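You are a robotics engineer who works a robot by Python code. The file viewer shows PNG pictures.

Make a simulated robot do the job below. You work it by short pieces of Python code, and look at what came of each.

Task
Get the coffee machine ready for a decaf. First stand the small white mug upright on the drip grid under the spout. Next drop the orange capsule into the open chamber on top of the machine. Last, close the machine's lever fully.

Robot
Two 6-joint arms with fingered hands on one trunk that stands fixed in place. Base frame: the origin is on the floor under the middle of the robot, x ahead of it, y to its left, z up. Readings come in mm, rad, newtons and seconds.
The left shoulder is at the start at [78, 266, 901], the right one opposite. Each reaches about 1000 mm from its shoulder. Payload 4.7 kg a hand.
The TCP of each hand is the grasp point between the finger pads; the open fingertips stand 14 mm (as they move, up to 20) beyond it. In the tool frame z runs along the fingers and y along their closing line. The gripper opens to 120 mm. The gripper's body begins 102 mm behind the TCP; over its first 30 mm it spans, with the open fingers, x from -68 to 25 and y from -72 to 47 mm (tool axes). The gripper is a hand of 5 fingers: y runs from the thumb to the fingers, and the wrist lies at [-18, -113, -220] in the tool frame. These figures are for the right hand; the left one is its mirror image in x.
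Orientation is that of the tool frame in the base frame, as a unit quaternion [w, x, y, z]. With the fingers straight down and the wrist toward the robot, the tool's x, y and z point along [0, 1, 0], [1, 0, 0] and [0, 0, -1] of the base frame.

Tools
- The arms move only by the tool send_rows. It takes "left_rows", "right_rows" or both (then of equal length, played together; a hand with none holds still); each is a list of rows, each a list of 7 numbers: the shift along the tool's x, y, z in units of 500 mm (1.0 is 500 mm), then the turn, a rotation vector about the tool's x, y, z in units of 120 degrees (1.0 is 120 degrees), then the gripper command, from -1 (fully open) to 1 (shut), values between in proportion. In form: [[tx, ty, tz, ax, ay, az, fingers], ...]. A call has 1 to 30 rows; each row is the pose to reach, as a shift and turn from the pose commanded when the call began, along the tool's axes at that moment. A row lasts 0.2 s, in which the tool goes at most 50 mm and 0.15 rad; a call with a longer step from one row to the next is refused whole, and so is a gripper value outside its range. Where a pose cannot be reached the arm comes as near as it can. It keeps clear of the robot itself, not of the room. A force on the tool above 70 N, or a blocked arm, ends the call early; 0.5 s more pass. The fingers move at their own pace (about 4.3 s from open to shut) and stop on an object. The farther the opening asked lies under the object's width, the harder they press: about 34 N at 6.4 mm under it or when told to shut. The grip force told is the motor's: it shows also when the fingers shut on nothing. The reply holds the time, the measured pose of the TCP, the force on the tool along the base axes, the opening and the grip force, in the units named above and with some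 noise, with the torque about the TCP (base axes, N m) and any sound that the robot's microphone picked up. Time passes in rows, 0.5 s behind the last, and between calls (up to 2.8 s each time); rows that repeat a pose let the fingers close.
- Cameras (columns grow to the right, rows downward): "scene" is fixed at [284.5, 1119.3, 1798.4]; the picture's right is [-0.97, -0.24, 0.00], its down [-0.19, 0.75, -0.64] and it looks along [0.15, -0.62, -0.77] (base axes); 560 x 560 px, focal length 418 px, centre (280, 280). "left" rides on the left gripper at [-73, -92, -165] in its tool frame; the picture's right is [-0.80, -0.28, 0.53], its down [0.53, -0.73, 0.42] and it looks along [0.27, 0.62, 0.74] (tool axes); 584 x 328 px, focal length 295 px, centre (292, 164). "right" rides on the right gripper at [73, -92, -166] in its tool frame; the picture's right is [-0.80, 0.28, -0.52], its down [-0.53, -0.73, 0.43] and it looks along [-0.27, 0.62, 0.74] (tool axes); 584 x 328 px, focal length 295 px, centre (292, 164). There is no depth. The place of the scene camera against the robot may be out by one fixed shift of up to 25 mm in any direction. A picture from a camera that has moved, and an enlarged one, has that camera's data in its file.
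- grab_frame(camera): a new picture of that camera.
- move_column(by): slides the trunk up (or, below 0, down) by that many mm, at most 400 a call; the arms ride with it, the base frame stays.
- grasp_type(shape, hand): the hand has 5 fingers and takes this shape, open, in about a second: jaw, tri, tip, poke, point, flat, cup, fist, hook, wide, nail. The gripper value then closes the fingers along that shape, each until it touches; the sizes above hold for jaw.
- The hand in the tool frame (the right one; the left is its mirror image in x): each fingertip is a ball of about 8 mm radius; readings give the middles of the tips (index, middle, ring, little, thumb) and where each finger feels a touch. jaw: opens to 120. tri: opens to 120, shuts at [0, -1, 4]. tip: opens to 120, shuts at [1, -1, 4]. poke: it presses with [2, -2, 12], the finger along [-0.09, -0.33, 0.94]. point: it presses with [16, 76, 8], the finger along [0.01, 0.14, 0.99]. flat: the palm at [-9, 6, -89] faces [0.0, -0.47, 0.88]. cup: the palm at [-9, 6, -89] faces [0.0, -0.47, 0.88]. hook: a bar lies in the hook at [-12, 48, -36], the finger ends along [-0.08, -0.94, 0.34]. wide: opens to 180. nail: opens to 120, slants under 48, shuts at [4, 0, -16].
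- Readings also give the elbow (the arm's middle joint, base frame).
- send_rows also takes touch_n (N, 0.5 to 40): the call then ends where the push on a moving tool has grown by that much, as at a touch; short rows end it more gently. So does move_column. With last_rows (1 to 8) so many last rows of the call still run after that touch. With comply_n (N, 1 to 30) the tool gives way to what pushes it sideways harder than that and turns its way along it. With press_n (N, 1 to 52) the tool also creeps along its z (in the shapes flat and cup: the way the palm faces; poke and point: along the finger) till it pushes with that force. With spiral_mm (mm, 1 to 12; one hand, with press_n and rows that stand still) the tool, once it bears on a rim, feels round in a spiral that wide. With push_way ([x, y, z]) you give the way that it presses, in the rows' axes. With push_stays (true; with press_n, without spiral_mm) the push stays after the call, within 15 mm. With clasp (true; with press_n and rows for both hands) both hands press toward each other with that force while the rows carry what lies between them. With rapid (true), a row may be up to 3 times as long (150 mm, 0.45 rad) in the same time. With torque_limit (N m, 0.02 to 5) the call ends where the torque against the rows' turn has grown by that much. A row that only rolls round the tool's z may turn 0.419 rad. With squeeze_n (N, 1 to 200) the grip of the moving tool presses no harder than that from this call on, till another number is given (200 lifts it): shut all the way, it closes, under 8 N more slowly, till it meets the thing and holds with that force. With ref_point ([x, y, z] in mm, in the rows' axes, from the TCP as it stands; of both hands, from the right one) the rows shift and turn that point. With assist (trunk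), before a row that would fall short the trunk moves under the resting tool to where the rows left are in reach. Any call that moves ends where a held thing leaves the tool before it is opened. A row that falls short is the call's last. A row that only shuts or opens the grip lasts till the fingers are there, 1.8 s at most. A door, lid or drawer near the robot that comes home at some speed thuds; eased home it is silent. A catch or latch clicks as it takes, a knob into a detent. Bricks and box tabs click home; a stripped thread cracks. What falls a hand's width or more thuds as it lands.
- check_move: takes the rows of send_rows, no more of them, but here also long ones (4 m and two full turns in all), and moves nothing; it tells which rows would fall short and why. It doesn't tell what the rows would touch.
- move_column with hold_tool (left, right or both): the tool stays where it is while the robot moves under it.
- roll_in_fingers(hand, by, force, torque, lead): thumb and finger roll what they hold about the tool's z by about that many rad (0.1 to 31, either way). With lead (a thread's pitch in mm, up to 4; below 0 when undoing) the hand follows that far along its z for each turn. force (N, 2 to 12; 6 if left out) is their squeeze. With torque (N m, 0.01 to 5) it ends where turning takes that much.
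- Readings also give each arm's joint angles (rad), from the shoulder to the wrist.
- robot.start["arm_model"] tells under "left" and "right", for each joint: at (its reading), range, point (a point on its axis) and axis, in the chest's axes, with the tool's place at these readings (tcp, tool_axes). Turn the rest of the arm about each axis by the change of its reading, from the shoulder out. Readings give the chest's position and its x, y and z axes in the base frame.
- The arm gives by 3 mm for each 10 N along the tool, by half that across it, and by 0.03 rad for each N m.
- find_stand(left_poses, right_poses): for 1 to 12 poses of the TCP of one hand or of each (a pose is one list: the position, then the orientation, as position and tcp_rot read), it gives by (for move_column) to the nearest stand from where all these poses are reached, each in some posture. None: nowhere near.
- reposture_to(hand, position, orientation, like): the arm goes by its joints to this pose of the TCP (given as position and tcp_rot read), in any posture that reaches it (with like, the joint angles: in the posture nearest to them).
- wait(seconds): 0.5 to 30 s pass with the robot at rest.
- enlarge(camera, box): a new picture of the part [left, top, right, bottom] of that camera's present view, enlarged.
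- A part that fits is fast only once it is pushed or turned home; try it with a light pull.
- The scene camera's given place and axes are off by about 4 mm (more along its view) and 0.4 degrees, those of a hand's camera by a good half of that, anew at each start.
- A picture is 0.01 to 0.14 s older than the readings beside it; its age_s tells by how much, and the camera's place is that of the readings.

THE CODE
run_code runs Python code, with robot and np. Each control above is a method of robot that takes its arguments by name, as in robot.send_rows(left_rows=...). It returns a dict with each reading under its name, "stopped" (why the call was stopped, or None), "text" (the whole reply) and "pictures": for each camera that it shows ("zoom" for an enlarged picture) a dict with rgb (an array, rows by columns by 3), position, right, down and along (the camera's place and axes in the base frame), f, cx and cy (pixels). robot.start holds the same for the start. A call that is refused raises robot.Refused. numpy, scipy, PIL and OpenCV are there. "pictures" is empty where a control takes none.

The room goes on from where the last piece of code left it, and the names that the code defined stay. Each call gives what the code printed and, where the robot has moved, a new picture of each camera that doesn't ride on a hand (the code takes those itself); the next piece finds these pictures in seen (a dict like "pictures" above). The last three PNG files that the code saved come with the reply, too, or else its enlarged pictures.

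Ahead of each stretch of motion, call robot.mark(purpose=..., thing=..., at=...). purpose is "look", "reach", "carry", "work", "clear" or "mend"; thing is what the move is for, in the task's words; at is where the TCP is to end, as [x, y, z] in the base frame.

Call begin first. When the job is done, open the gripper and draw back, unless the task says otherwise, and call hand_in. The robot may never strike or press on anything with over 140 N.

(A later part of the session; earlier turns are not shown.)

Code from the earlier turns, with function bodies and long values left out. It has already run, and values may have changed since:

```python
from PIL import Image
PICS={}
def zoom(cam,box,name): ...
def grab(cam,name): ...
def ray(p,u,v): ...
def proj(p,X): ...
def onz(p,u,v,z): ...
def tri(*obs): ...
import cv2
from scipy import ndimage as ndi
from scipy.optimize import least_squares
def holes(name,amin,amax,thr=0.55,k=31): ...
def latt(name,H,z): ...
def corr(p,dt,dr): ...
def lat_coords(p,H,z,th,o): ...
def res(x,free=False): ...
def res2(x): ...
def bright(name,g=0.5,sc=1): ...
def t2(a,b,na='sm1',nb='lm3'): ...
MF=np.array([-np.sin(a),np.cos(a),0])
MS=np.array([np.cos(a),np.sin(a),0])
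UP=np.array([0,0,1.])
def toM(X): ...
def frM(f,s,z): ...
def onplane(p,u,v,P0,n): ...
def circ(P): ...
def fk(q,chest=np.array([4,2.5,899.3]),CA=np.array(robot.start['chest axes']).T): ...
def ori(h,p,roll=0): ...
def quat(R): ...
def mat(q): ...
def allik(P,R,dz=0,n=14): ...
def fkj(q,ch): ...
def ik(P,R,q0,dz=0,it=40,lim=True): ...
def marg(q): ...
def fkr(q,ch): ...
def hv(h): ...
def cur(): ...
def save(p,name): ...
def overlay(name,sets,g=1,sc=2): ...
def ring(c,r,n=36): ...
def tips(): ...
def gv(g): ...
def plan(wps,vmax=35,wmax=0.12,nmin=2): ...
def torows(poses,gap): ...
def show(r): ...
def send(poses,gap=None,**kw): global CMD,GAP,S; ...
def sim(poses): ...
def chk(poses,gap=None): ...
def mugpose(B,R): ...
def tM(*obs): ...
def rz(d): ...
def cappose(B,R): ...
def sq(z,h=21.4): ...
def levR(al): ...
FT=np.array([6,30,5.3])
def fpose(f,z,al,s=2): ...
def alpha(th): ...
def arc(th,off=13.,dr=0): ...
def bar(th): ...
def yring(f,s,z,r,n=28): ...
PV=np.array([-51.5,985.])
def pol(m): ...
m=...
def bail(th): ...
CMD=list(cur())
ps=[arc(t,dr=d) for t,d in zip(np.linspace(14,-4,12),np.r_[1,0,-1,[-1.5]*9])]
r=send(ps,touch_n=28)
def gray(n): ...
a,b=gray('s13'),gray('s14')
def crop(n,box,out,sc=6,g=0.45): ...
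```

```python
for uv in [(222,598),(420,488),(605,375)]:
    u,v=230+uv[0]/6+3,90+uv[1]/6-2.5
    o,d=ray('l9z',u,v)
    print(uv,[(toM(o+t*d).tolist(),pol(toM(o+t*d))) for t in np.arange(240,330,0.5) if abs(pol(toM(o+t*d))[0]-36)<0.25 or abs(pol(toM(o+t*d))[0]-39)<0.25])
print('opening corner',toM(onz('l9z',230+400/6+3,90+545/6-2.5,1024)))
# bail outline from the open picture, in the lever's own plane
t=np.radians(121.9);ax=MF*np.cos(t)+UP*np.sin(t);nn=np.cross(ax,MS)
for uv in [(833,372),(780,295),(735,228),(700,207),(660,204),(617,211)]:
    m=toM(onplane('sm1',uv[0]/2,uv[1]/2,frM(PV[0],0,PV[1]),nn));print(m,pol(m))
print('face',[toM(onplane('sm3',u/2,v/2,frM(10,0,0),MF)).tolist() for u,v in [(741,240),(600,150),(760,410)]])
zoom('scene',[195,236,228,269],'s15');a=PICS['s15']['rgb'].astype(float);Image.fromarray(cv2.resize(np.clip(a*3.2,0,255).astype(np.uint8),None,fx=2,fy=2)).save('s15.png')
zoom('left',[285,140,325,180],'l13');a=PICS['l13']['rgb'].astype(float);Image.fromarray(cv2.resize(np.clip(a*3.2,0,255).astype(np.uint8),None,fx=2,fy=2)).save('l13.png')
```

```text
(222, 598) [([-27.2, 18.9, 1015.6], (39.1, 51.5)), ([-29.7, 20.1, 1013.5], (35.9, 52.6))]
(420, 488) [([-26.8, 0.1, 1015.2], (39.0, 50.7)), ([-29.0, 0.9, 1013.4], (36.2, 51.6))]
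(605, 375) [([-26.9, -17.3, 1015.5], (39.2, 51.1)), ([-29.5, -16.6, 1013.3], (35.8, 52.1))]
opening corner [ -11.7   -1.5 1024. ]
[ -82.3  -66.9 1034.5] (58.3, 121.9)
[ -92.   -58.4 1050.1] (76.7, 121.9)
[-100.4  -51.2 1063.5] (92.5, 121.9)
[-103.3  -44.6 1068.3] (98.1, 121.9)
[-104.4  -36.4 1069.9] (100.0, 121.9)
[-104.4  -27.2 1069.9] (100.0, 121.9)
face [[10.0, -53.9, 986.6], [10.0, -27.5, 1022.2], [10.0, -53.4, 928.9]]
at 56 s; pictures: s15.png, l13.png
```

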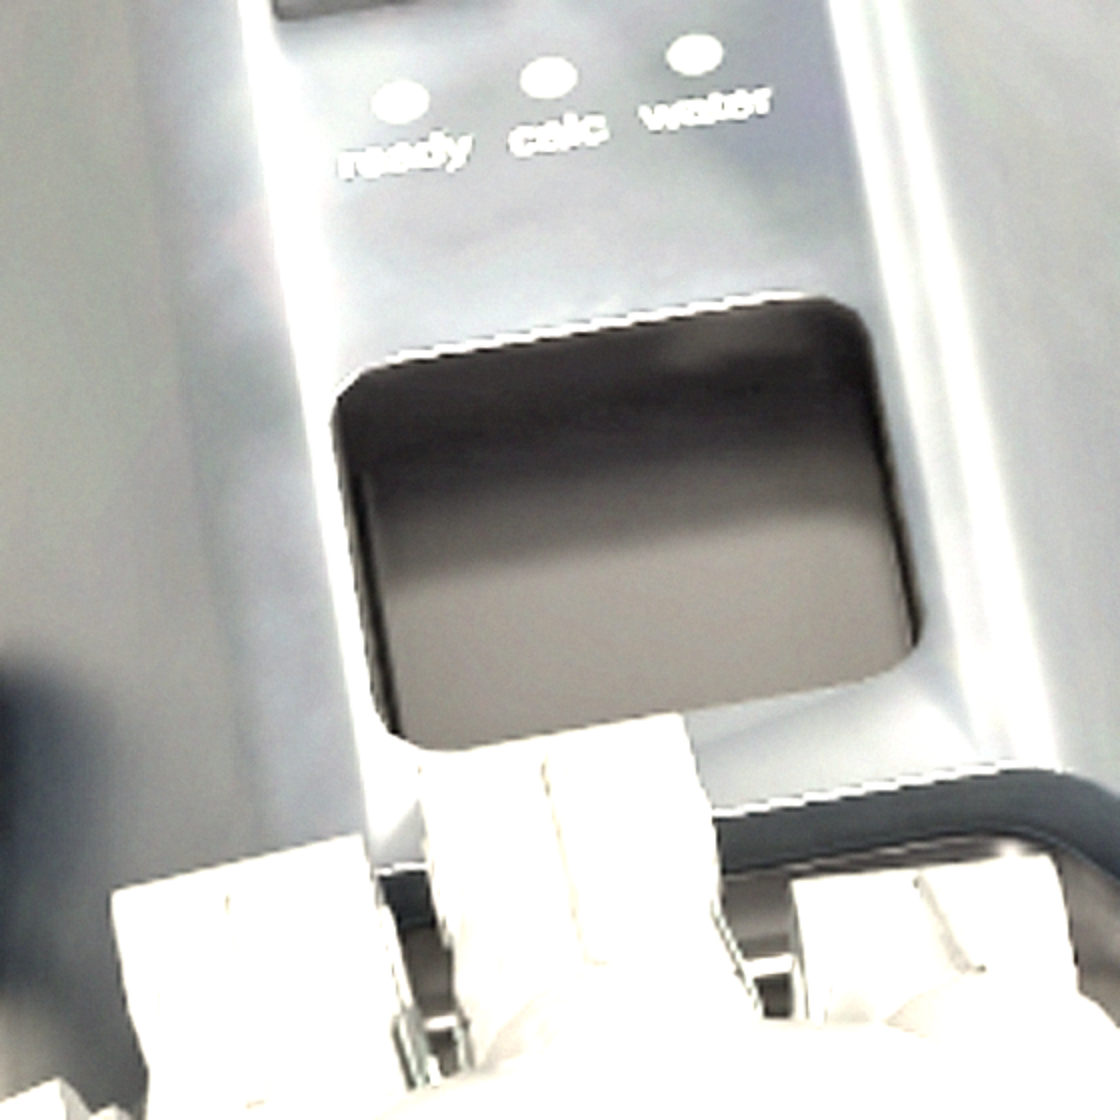

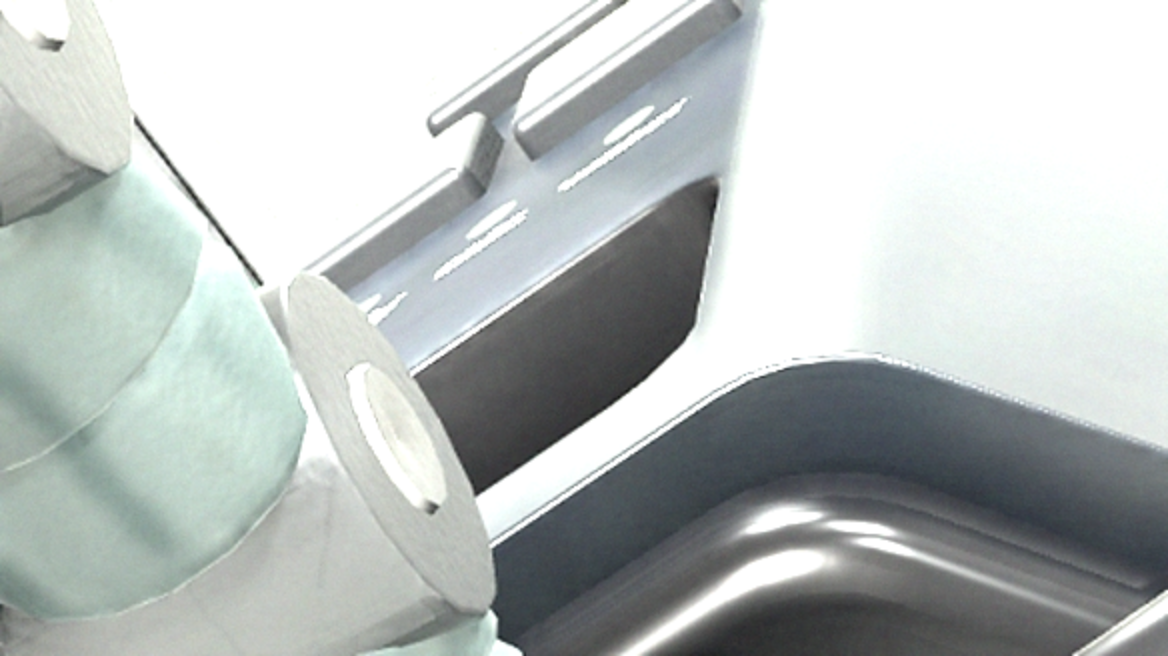

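```python
CMD=list(cur());P,R=cur()
wps=[(P+22*UP+3*MF,R),(frM(175,-35,1105),rz(15)@levR(35))]
ps=plan(wps,vmax=20);chk(ps)
robot.mark(purpose='clear',thing="machine's lever",at=ps[-1][0].round(1).tolist())
g=np.array([42 if p[0][2]<P[2]+15 else 120 for p in ps])
r=send(ps,g)
grab('left','l14');bright('l14',0.55,2)
zoom('scene',[180,225,260,305],'s16');overlay('s16',[bail(15)],g=0.5)
a,b=gray('s14'),gray('s16');A_=cv2.GaussianBlur(a,(0,0),1);B_=cv2.GaussianBlur(b,(0,0),1)
for nm,(x0,y0,x1,y1) in {'bail':(372,325,412,368),'buttons':(150,20,280,110)}.items():
    m=cv2.matchTemplate(B_[y0-12:y1+12,x0-12:x1+12],A_[y0:y1,x0:x1],cv2.TM_CCOEFF_NORMED);print(nm,np.array(np.unravel_index(m.argmax(),m.shape))-12,m.max())
zoom('scene',[150,200,300,350],'s17');bright('s17',0.6,2)
```

```text
n 10 margin 0.00 err 0.283 step 0.14 [-0.27  1.66  0.    1.41  2.86 -1.04 -1.66]
left hand would fall short: row 9, 10 (row 9: joint 4 at its end (1 is at the shoulder); short by 9.0 mm and 0.017 rad; another posture of the arm reaches the last pose; with assist the robot looks for a place from which the rows are in reach)
left fingertips at the last pose, as now bent (base frame): [[520.0, 601.0, 1114.0], [536.0, 613.0, 1116.0], [549.0, 628.0, 1119.0], [557.0, 644.0, 1133.0], [492.0, 642.0, 1084.0]]
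time_s: 59.5
left_position: [521.5, 613.8, 1098.3]
left_tcp_rot: [0.282, 0.898, 0.324, 0.101]
left_force: [1.2, -0.5, 0.5]
left_moment: [-0.03, -0.01, -0.03]
left_finger_gap: 117.6
left_grip_force: 0.0
left_shape: jaw
left_fingertips: [[-8.1, 68.5, 4.2], [13.0, 67.1, 4.1], [32.4, 69.3, -0.5], [51.3, 66.1, -22.5], [0.4, -69.0, 2.5]]
left_joint angles: [-0.147, 1.583, 0.0, 1.421, 2.889, -1.056, -1.553]
left_elbow: [82.0, 695.6, 1260.6]
left hand out of reach, approached as far as the arm can: row 9 (row 9: joint 4 at its end (1 is at the shoulder); short by 9.0 mm and 0.017 rad)
left joints allow a turn about the tool's z of: [1.047, 0.0]
chest position: [3.4, 4.1, 1260.0]
stopped: None err [ 13.5 -10.6  -6.7] [ 0.001  0.003 -0.043] M [ 159.4  -27.9 1098.3]
bail [5 4] 0.29084575
buttons [0 0] 0.99990064
at 60 s; pictures: scene, l14.png, s16.png, s17.png
```

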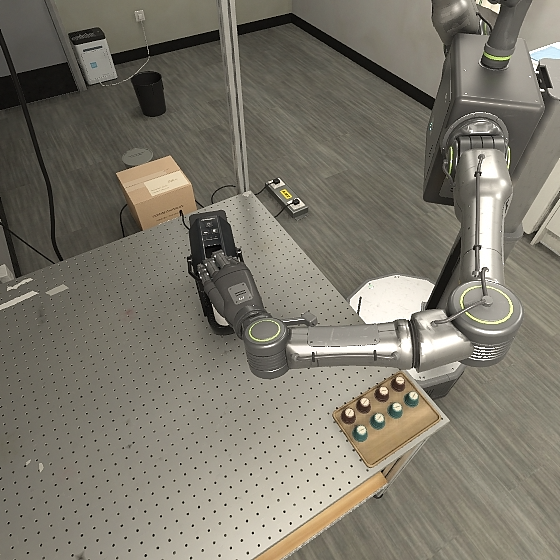

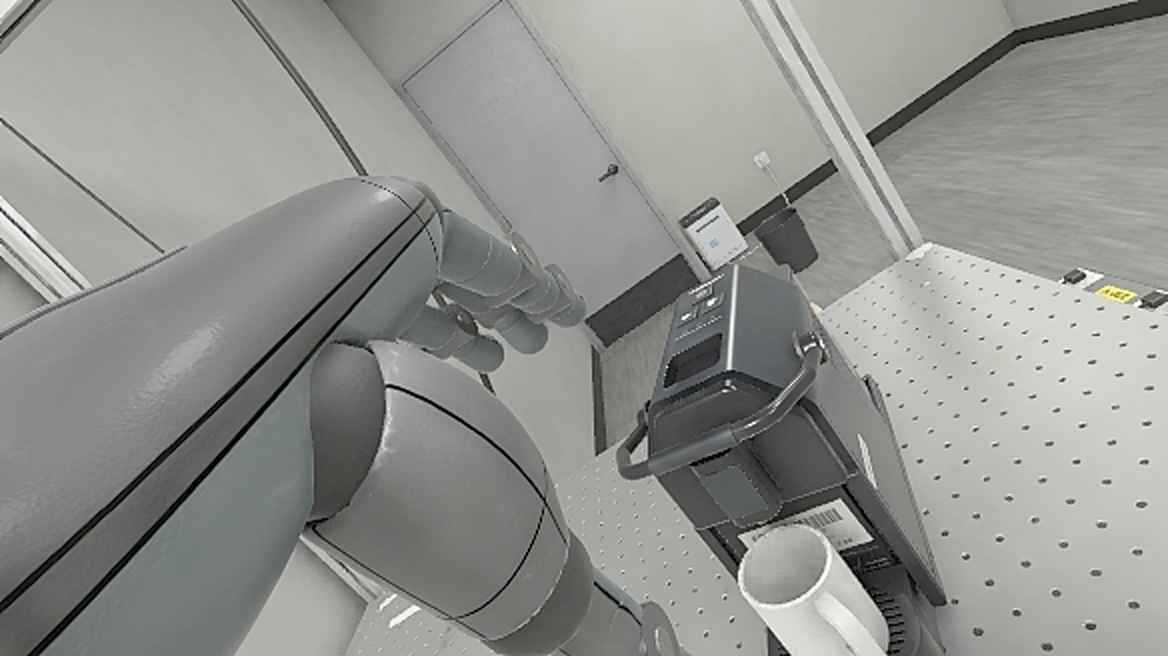

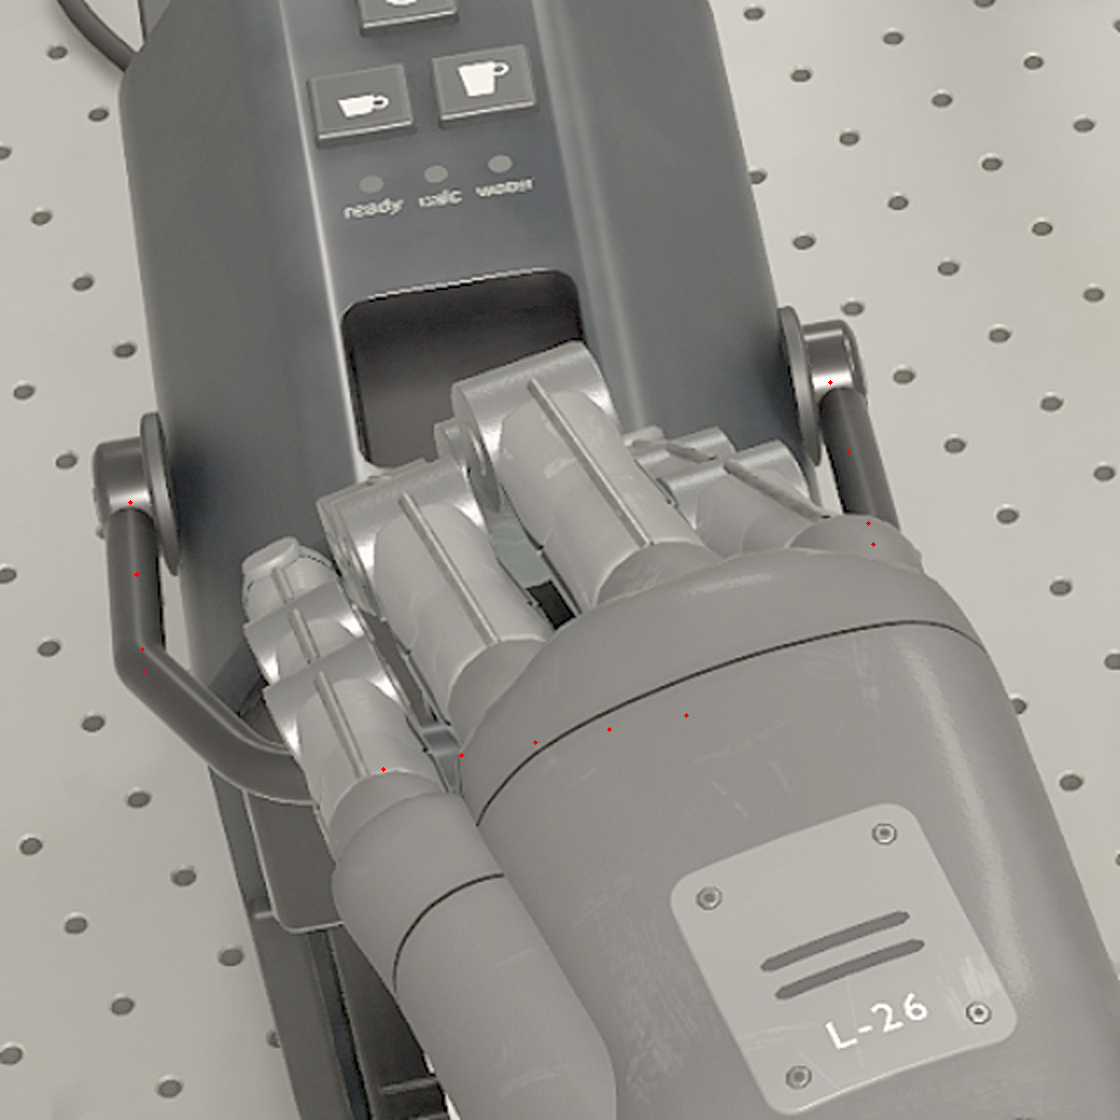

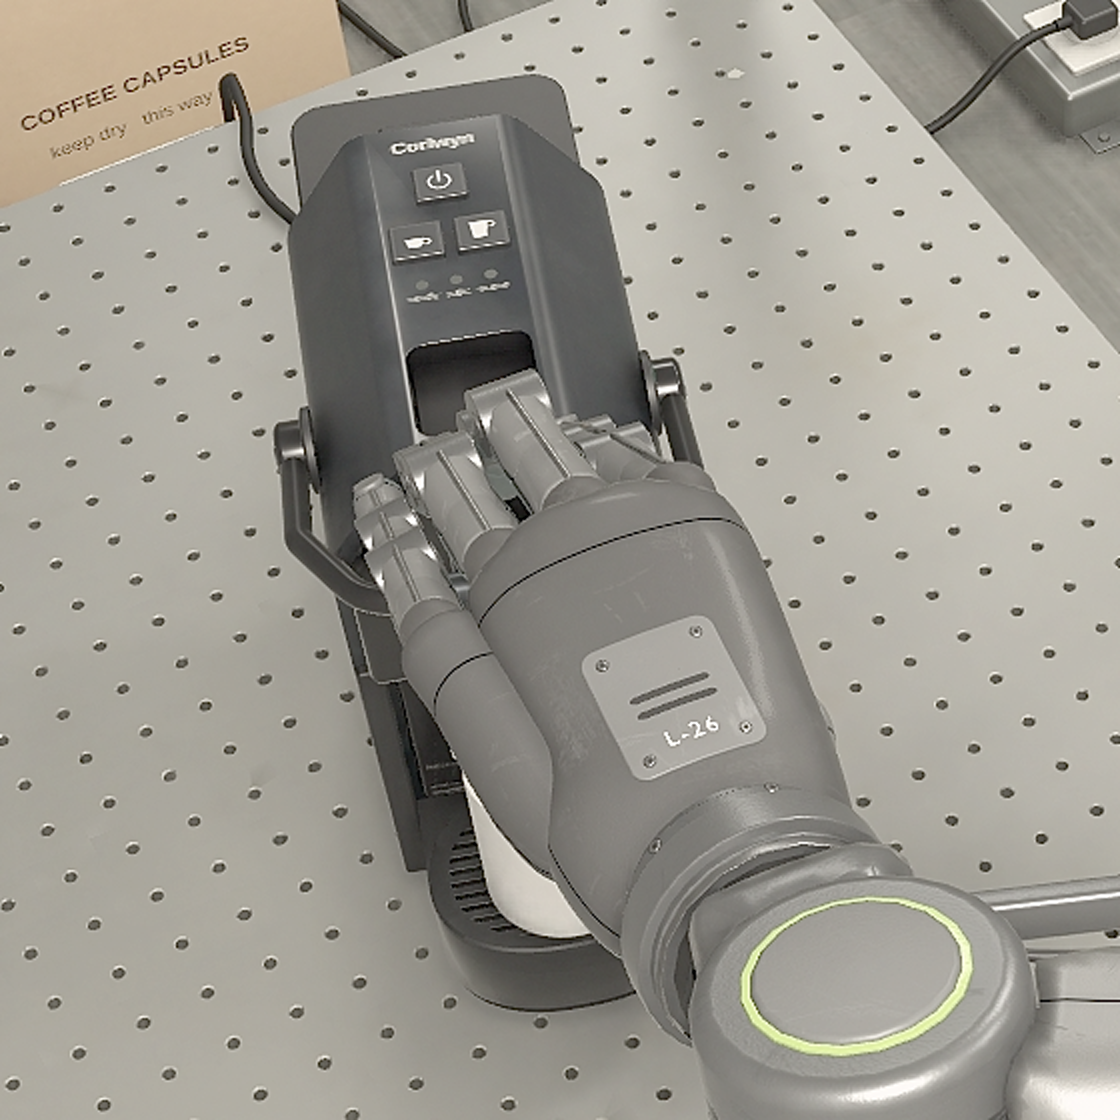

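```python
zoom('left',[290,125,490,328],'l15');overlay('l15',[bail(15.3),ring(frM(43.5,-1,913),30.2)],g=0.55,sc=3)
zoom('left',[360,235,480,328],'l16');bright('l16',0.55,2)
zoom('scene',[320,350,460,490],'stray2')
print(toM(tips()))
```

```text
[[ 100.4  -23.  1134. ]
 [ 106.2   -2.6 1133.3]
 [ 111.2   16.1 1138.3]
 [ 130.1   31.3 1154.5]
 [ 213.3  -39.5 1056.8]]
at 60 s; pictures: l15.png, l16.png, stray2.png
```

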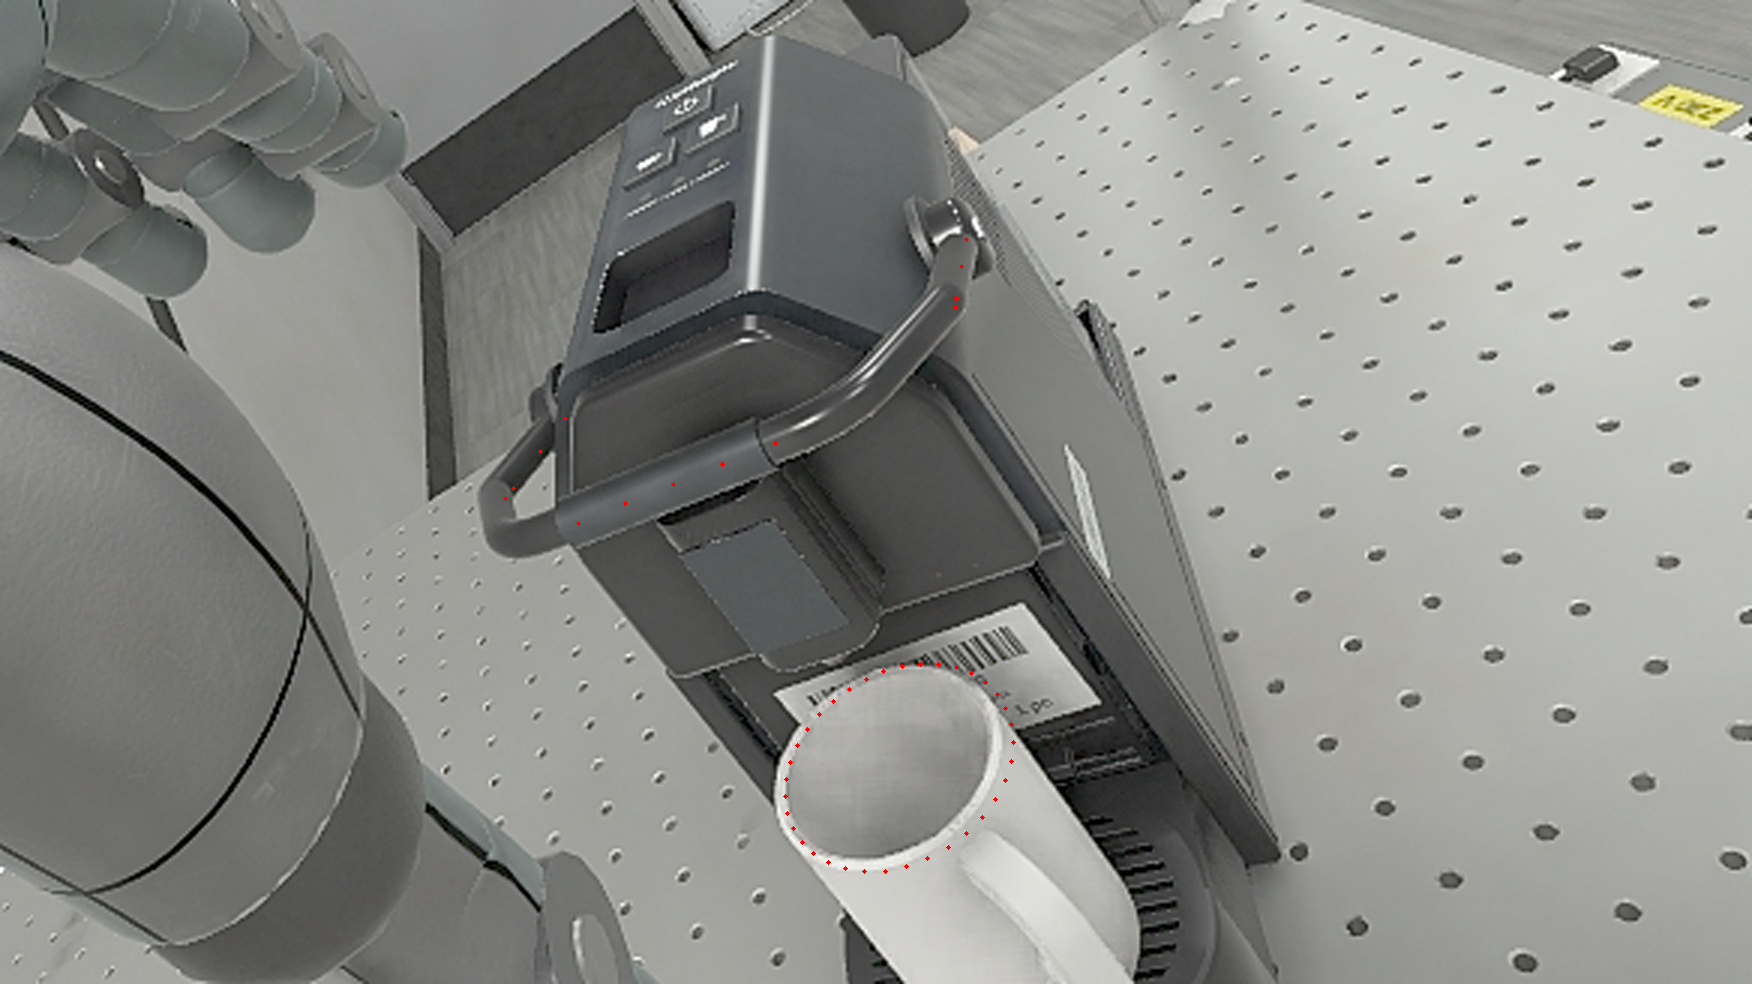

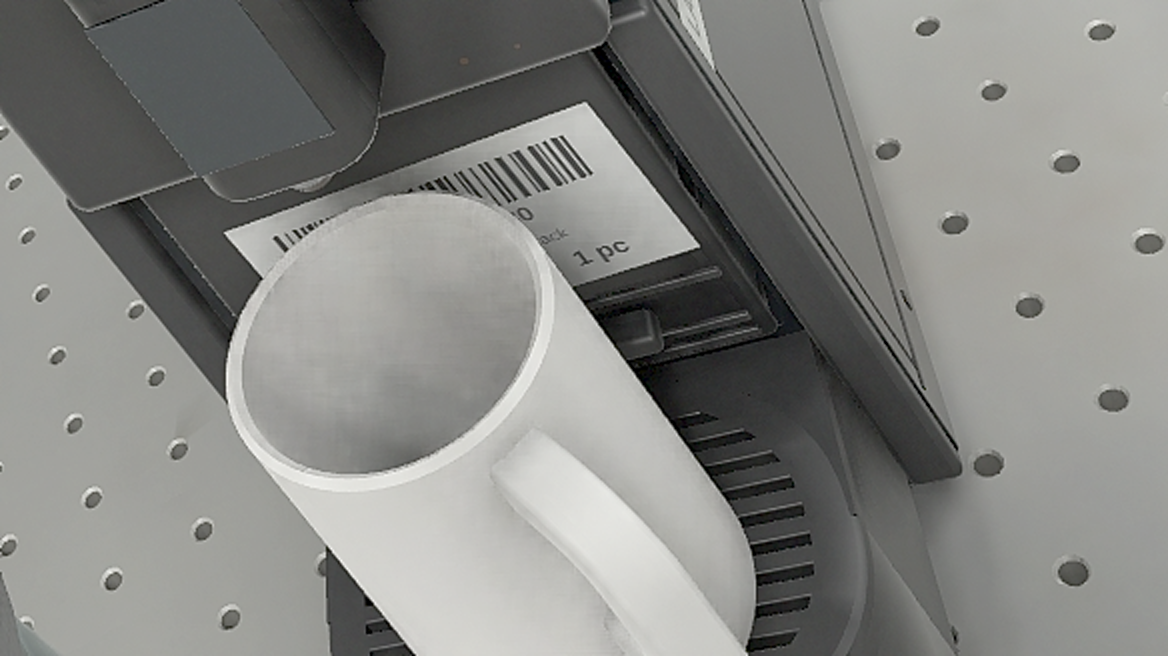

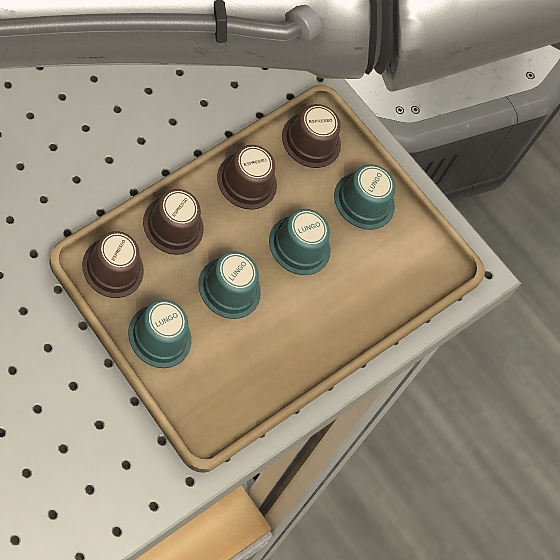

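Request:
hand_in()

```text
Handed in.
```

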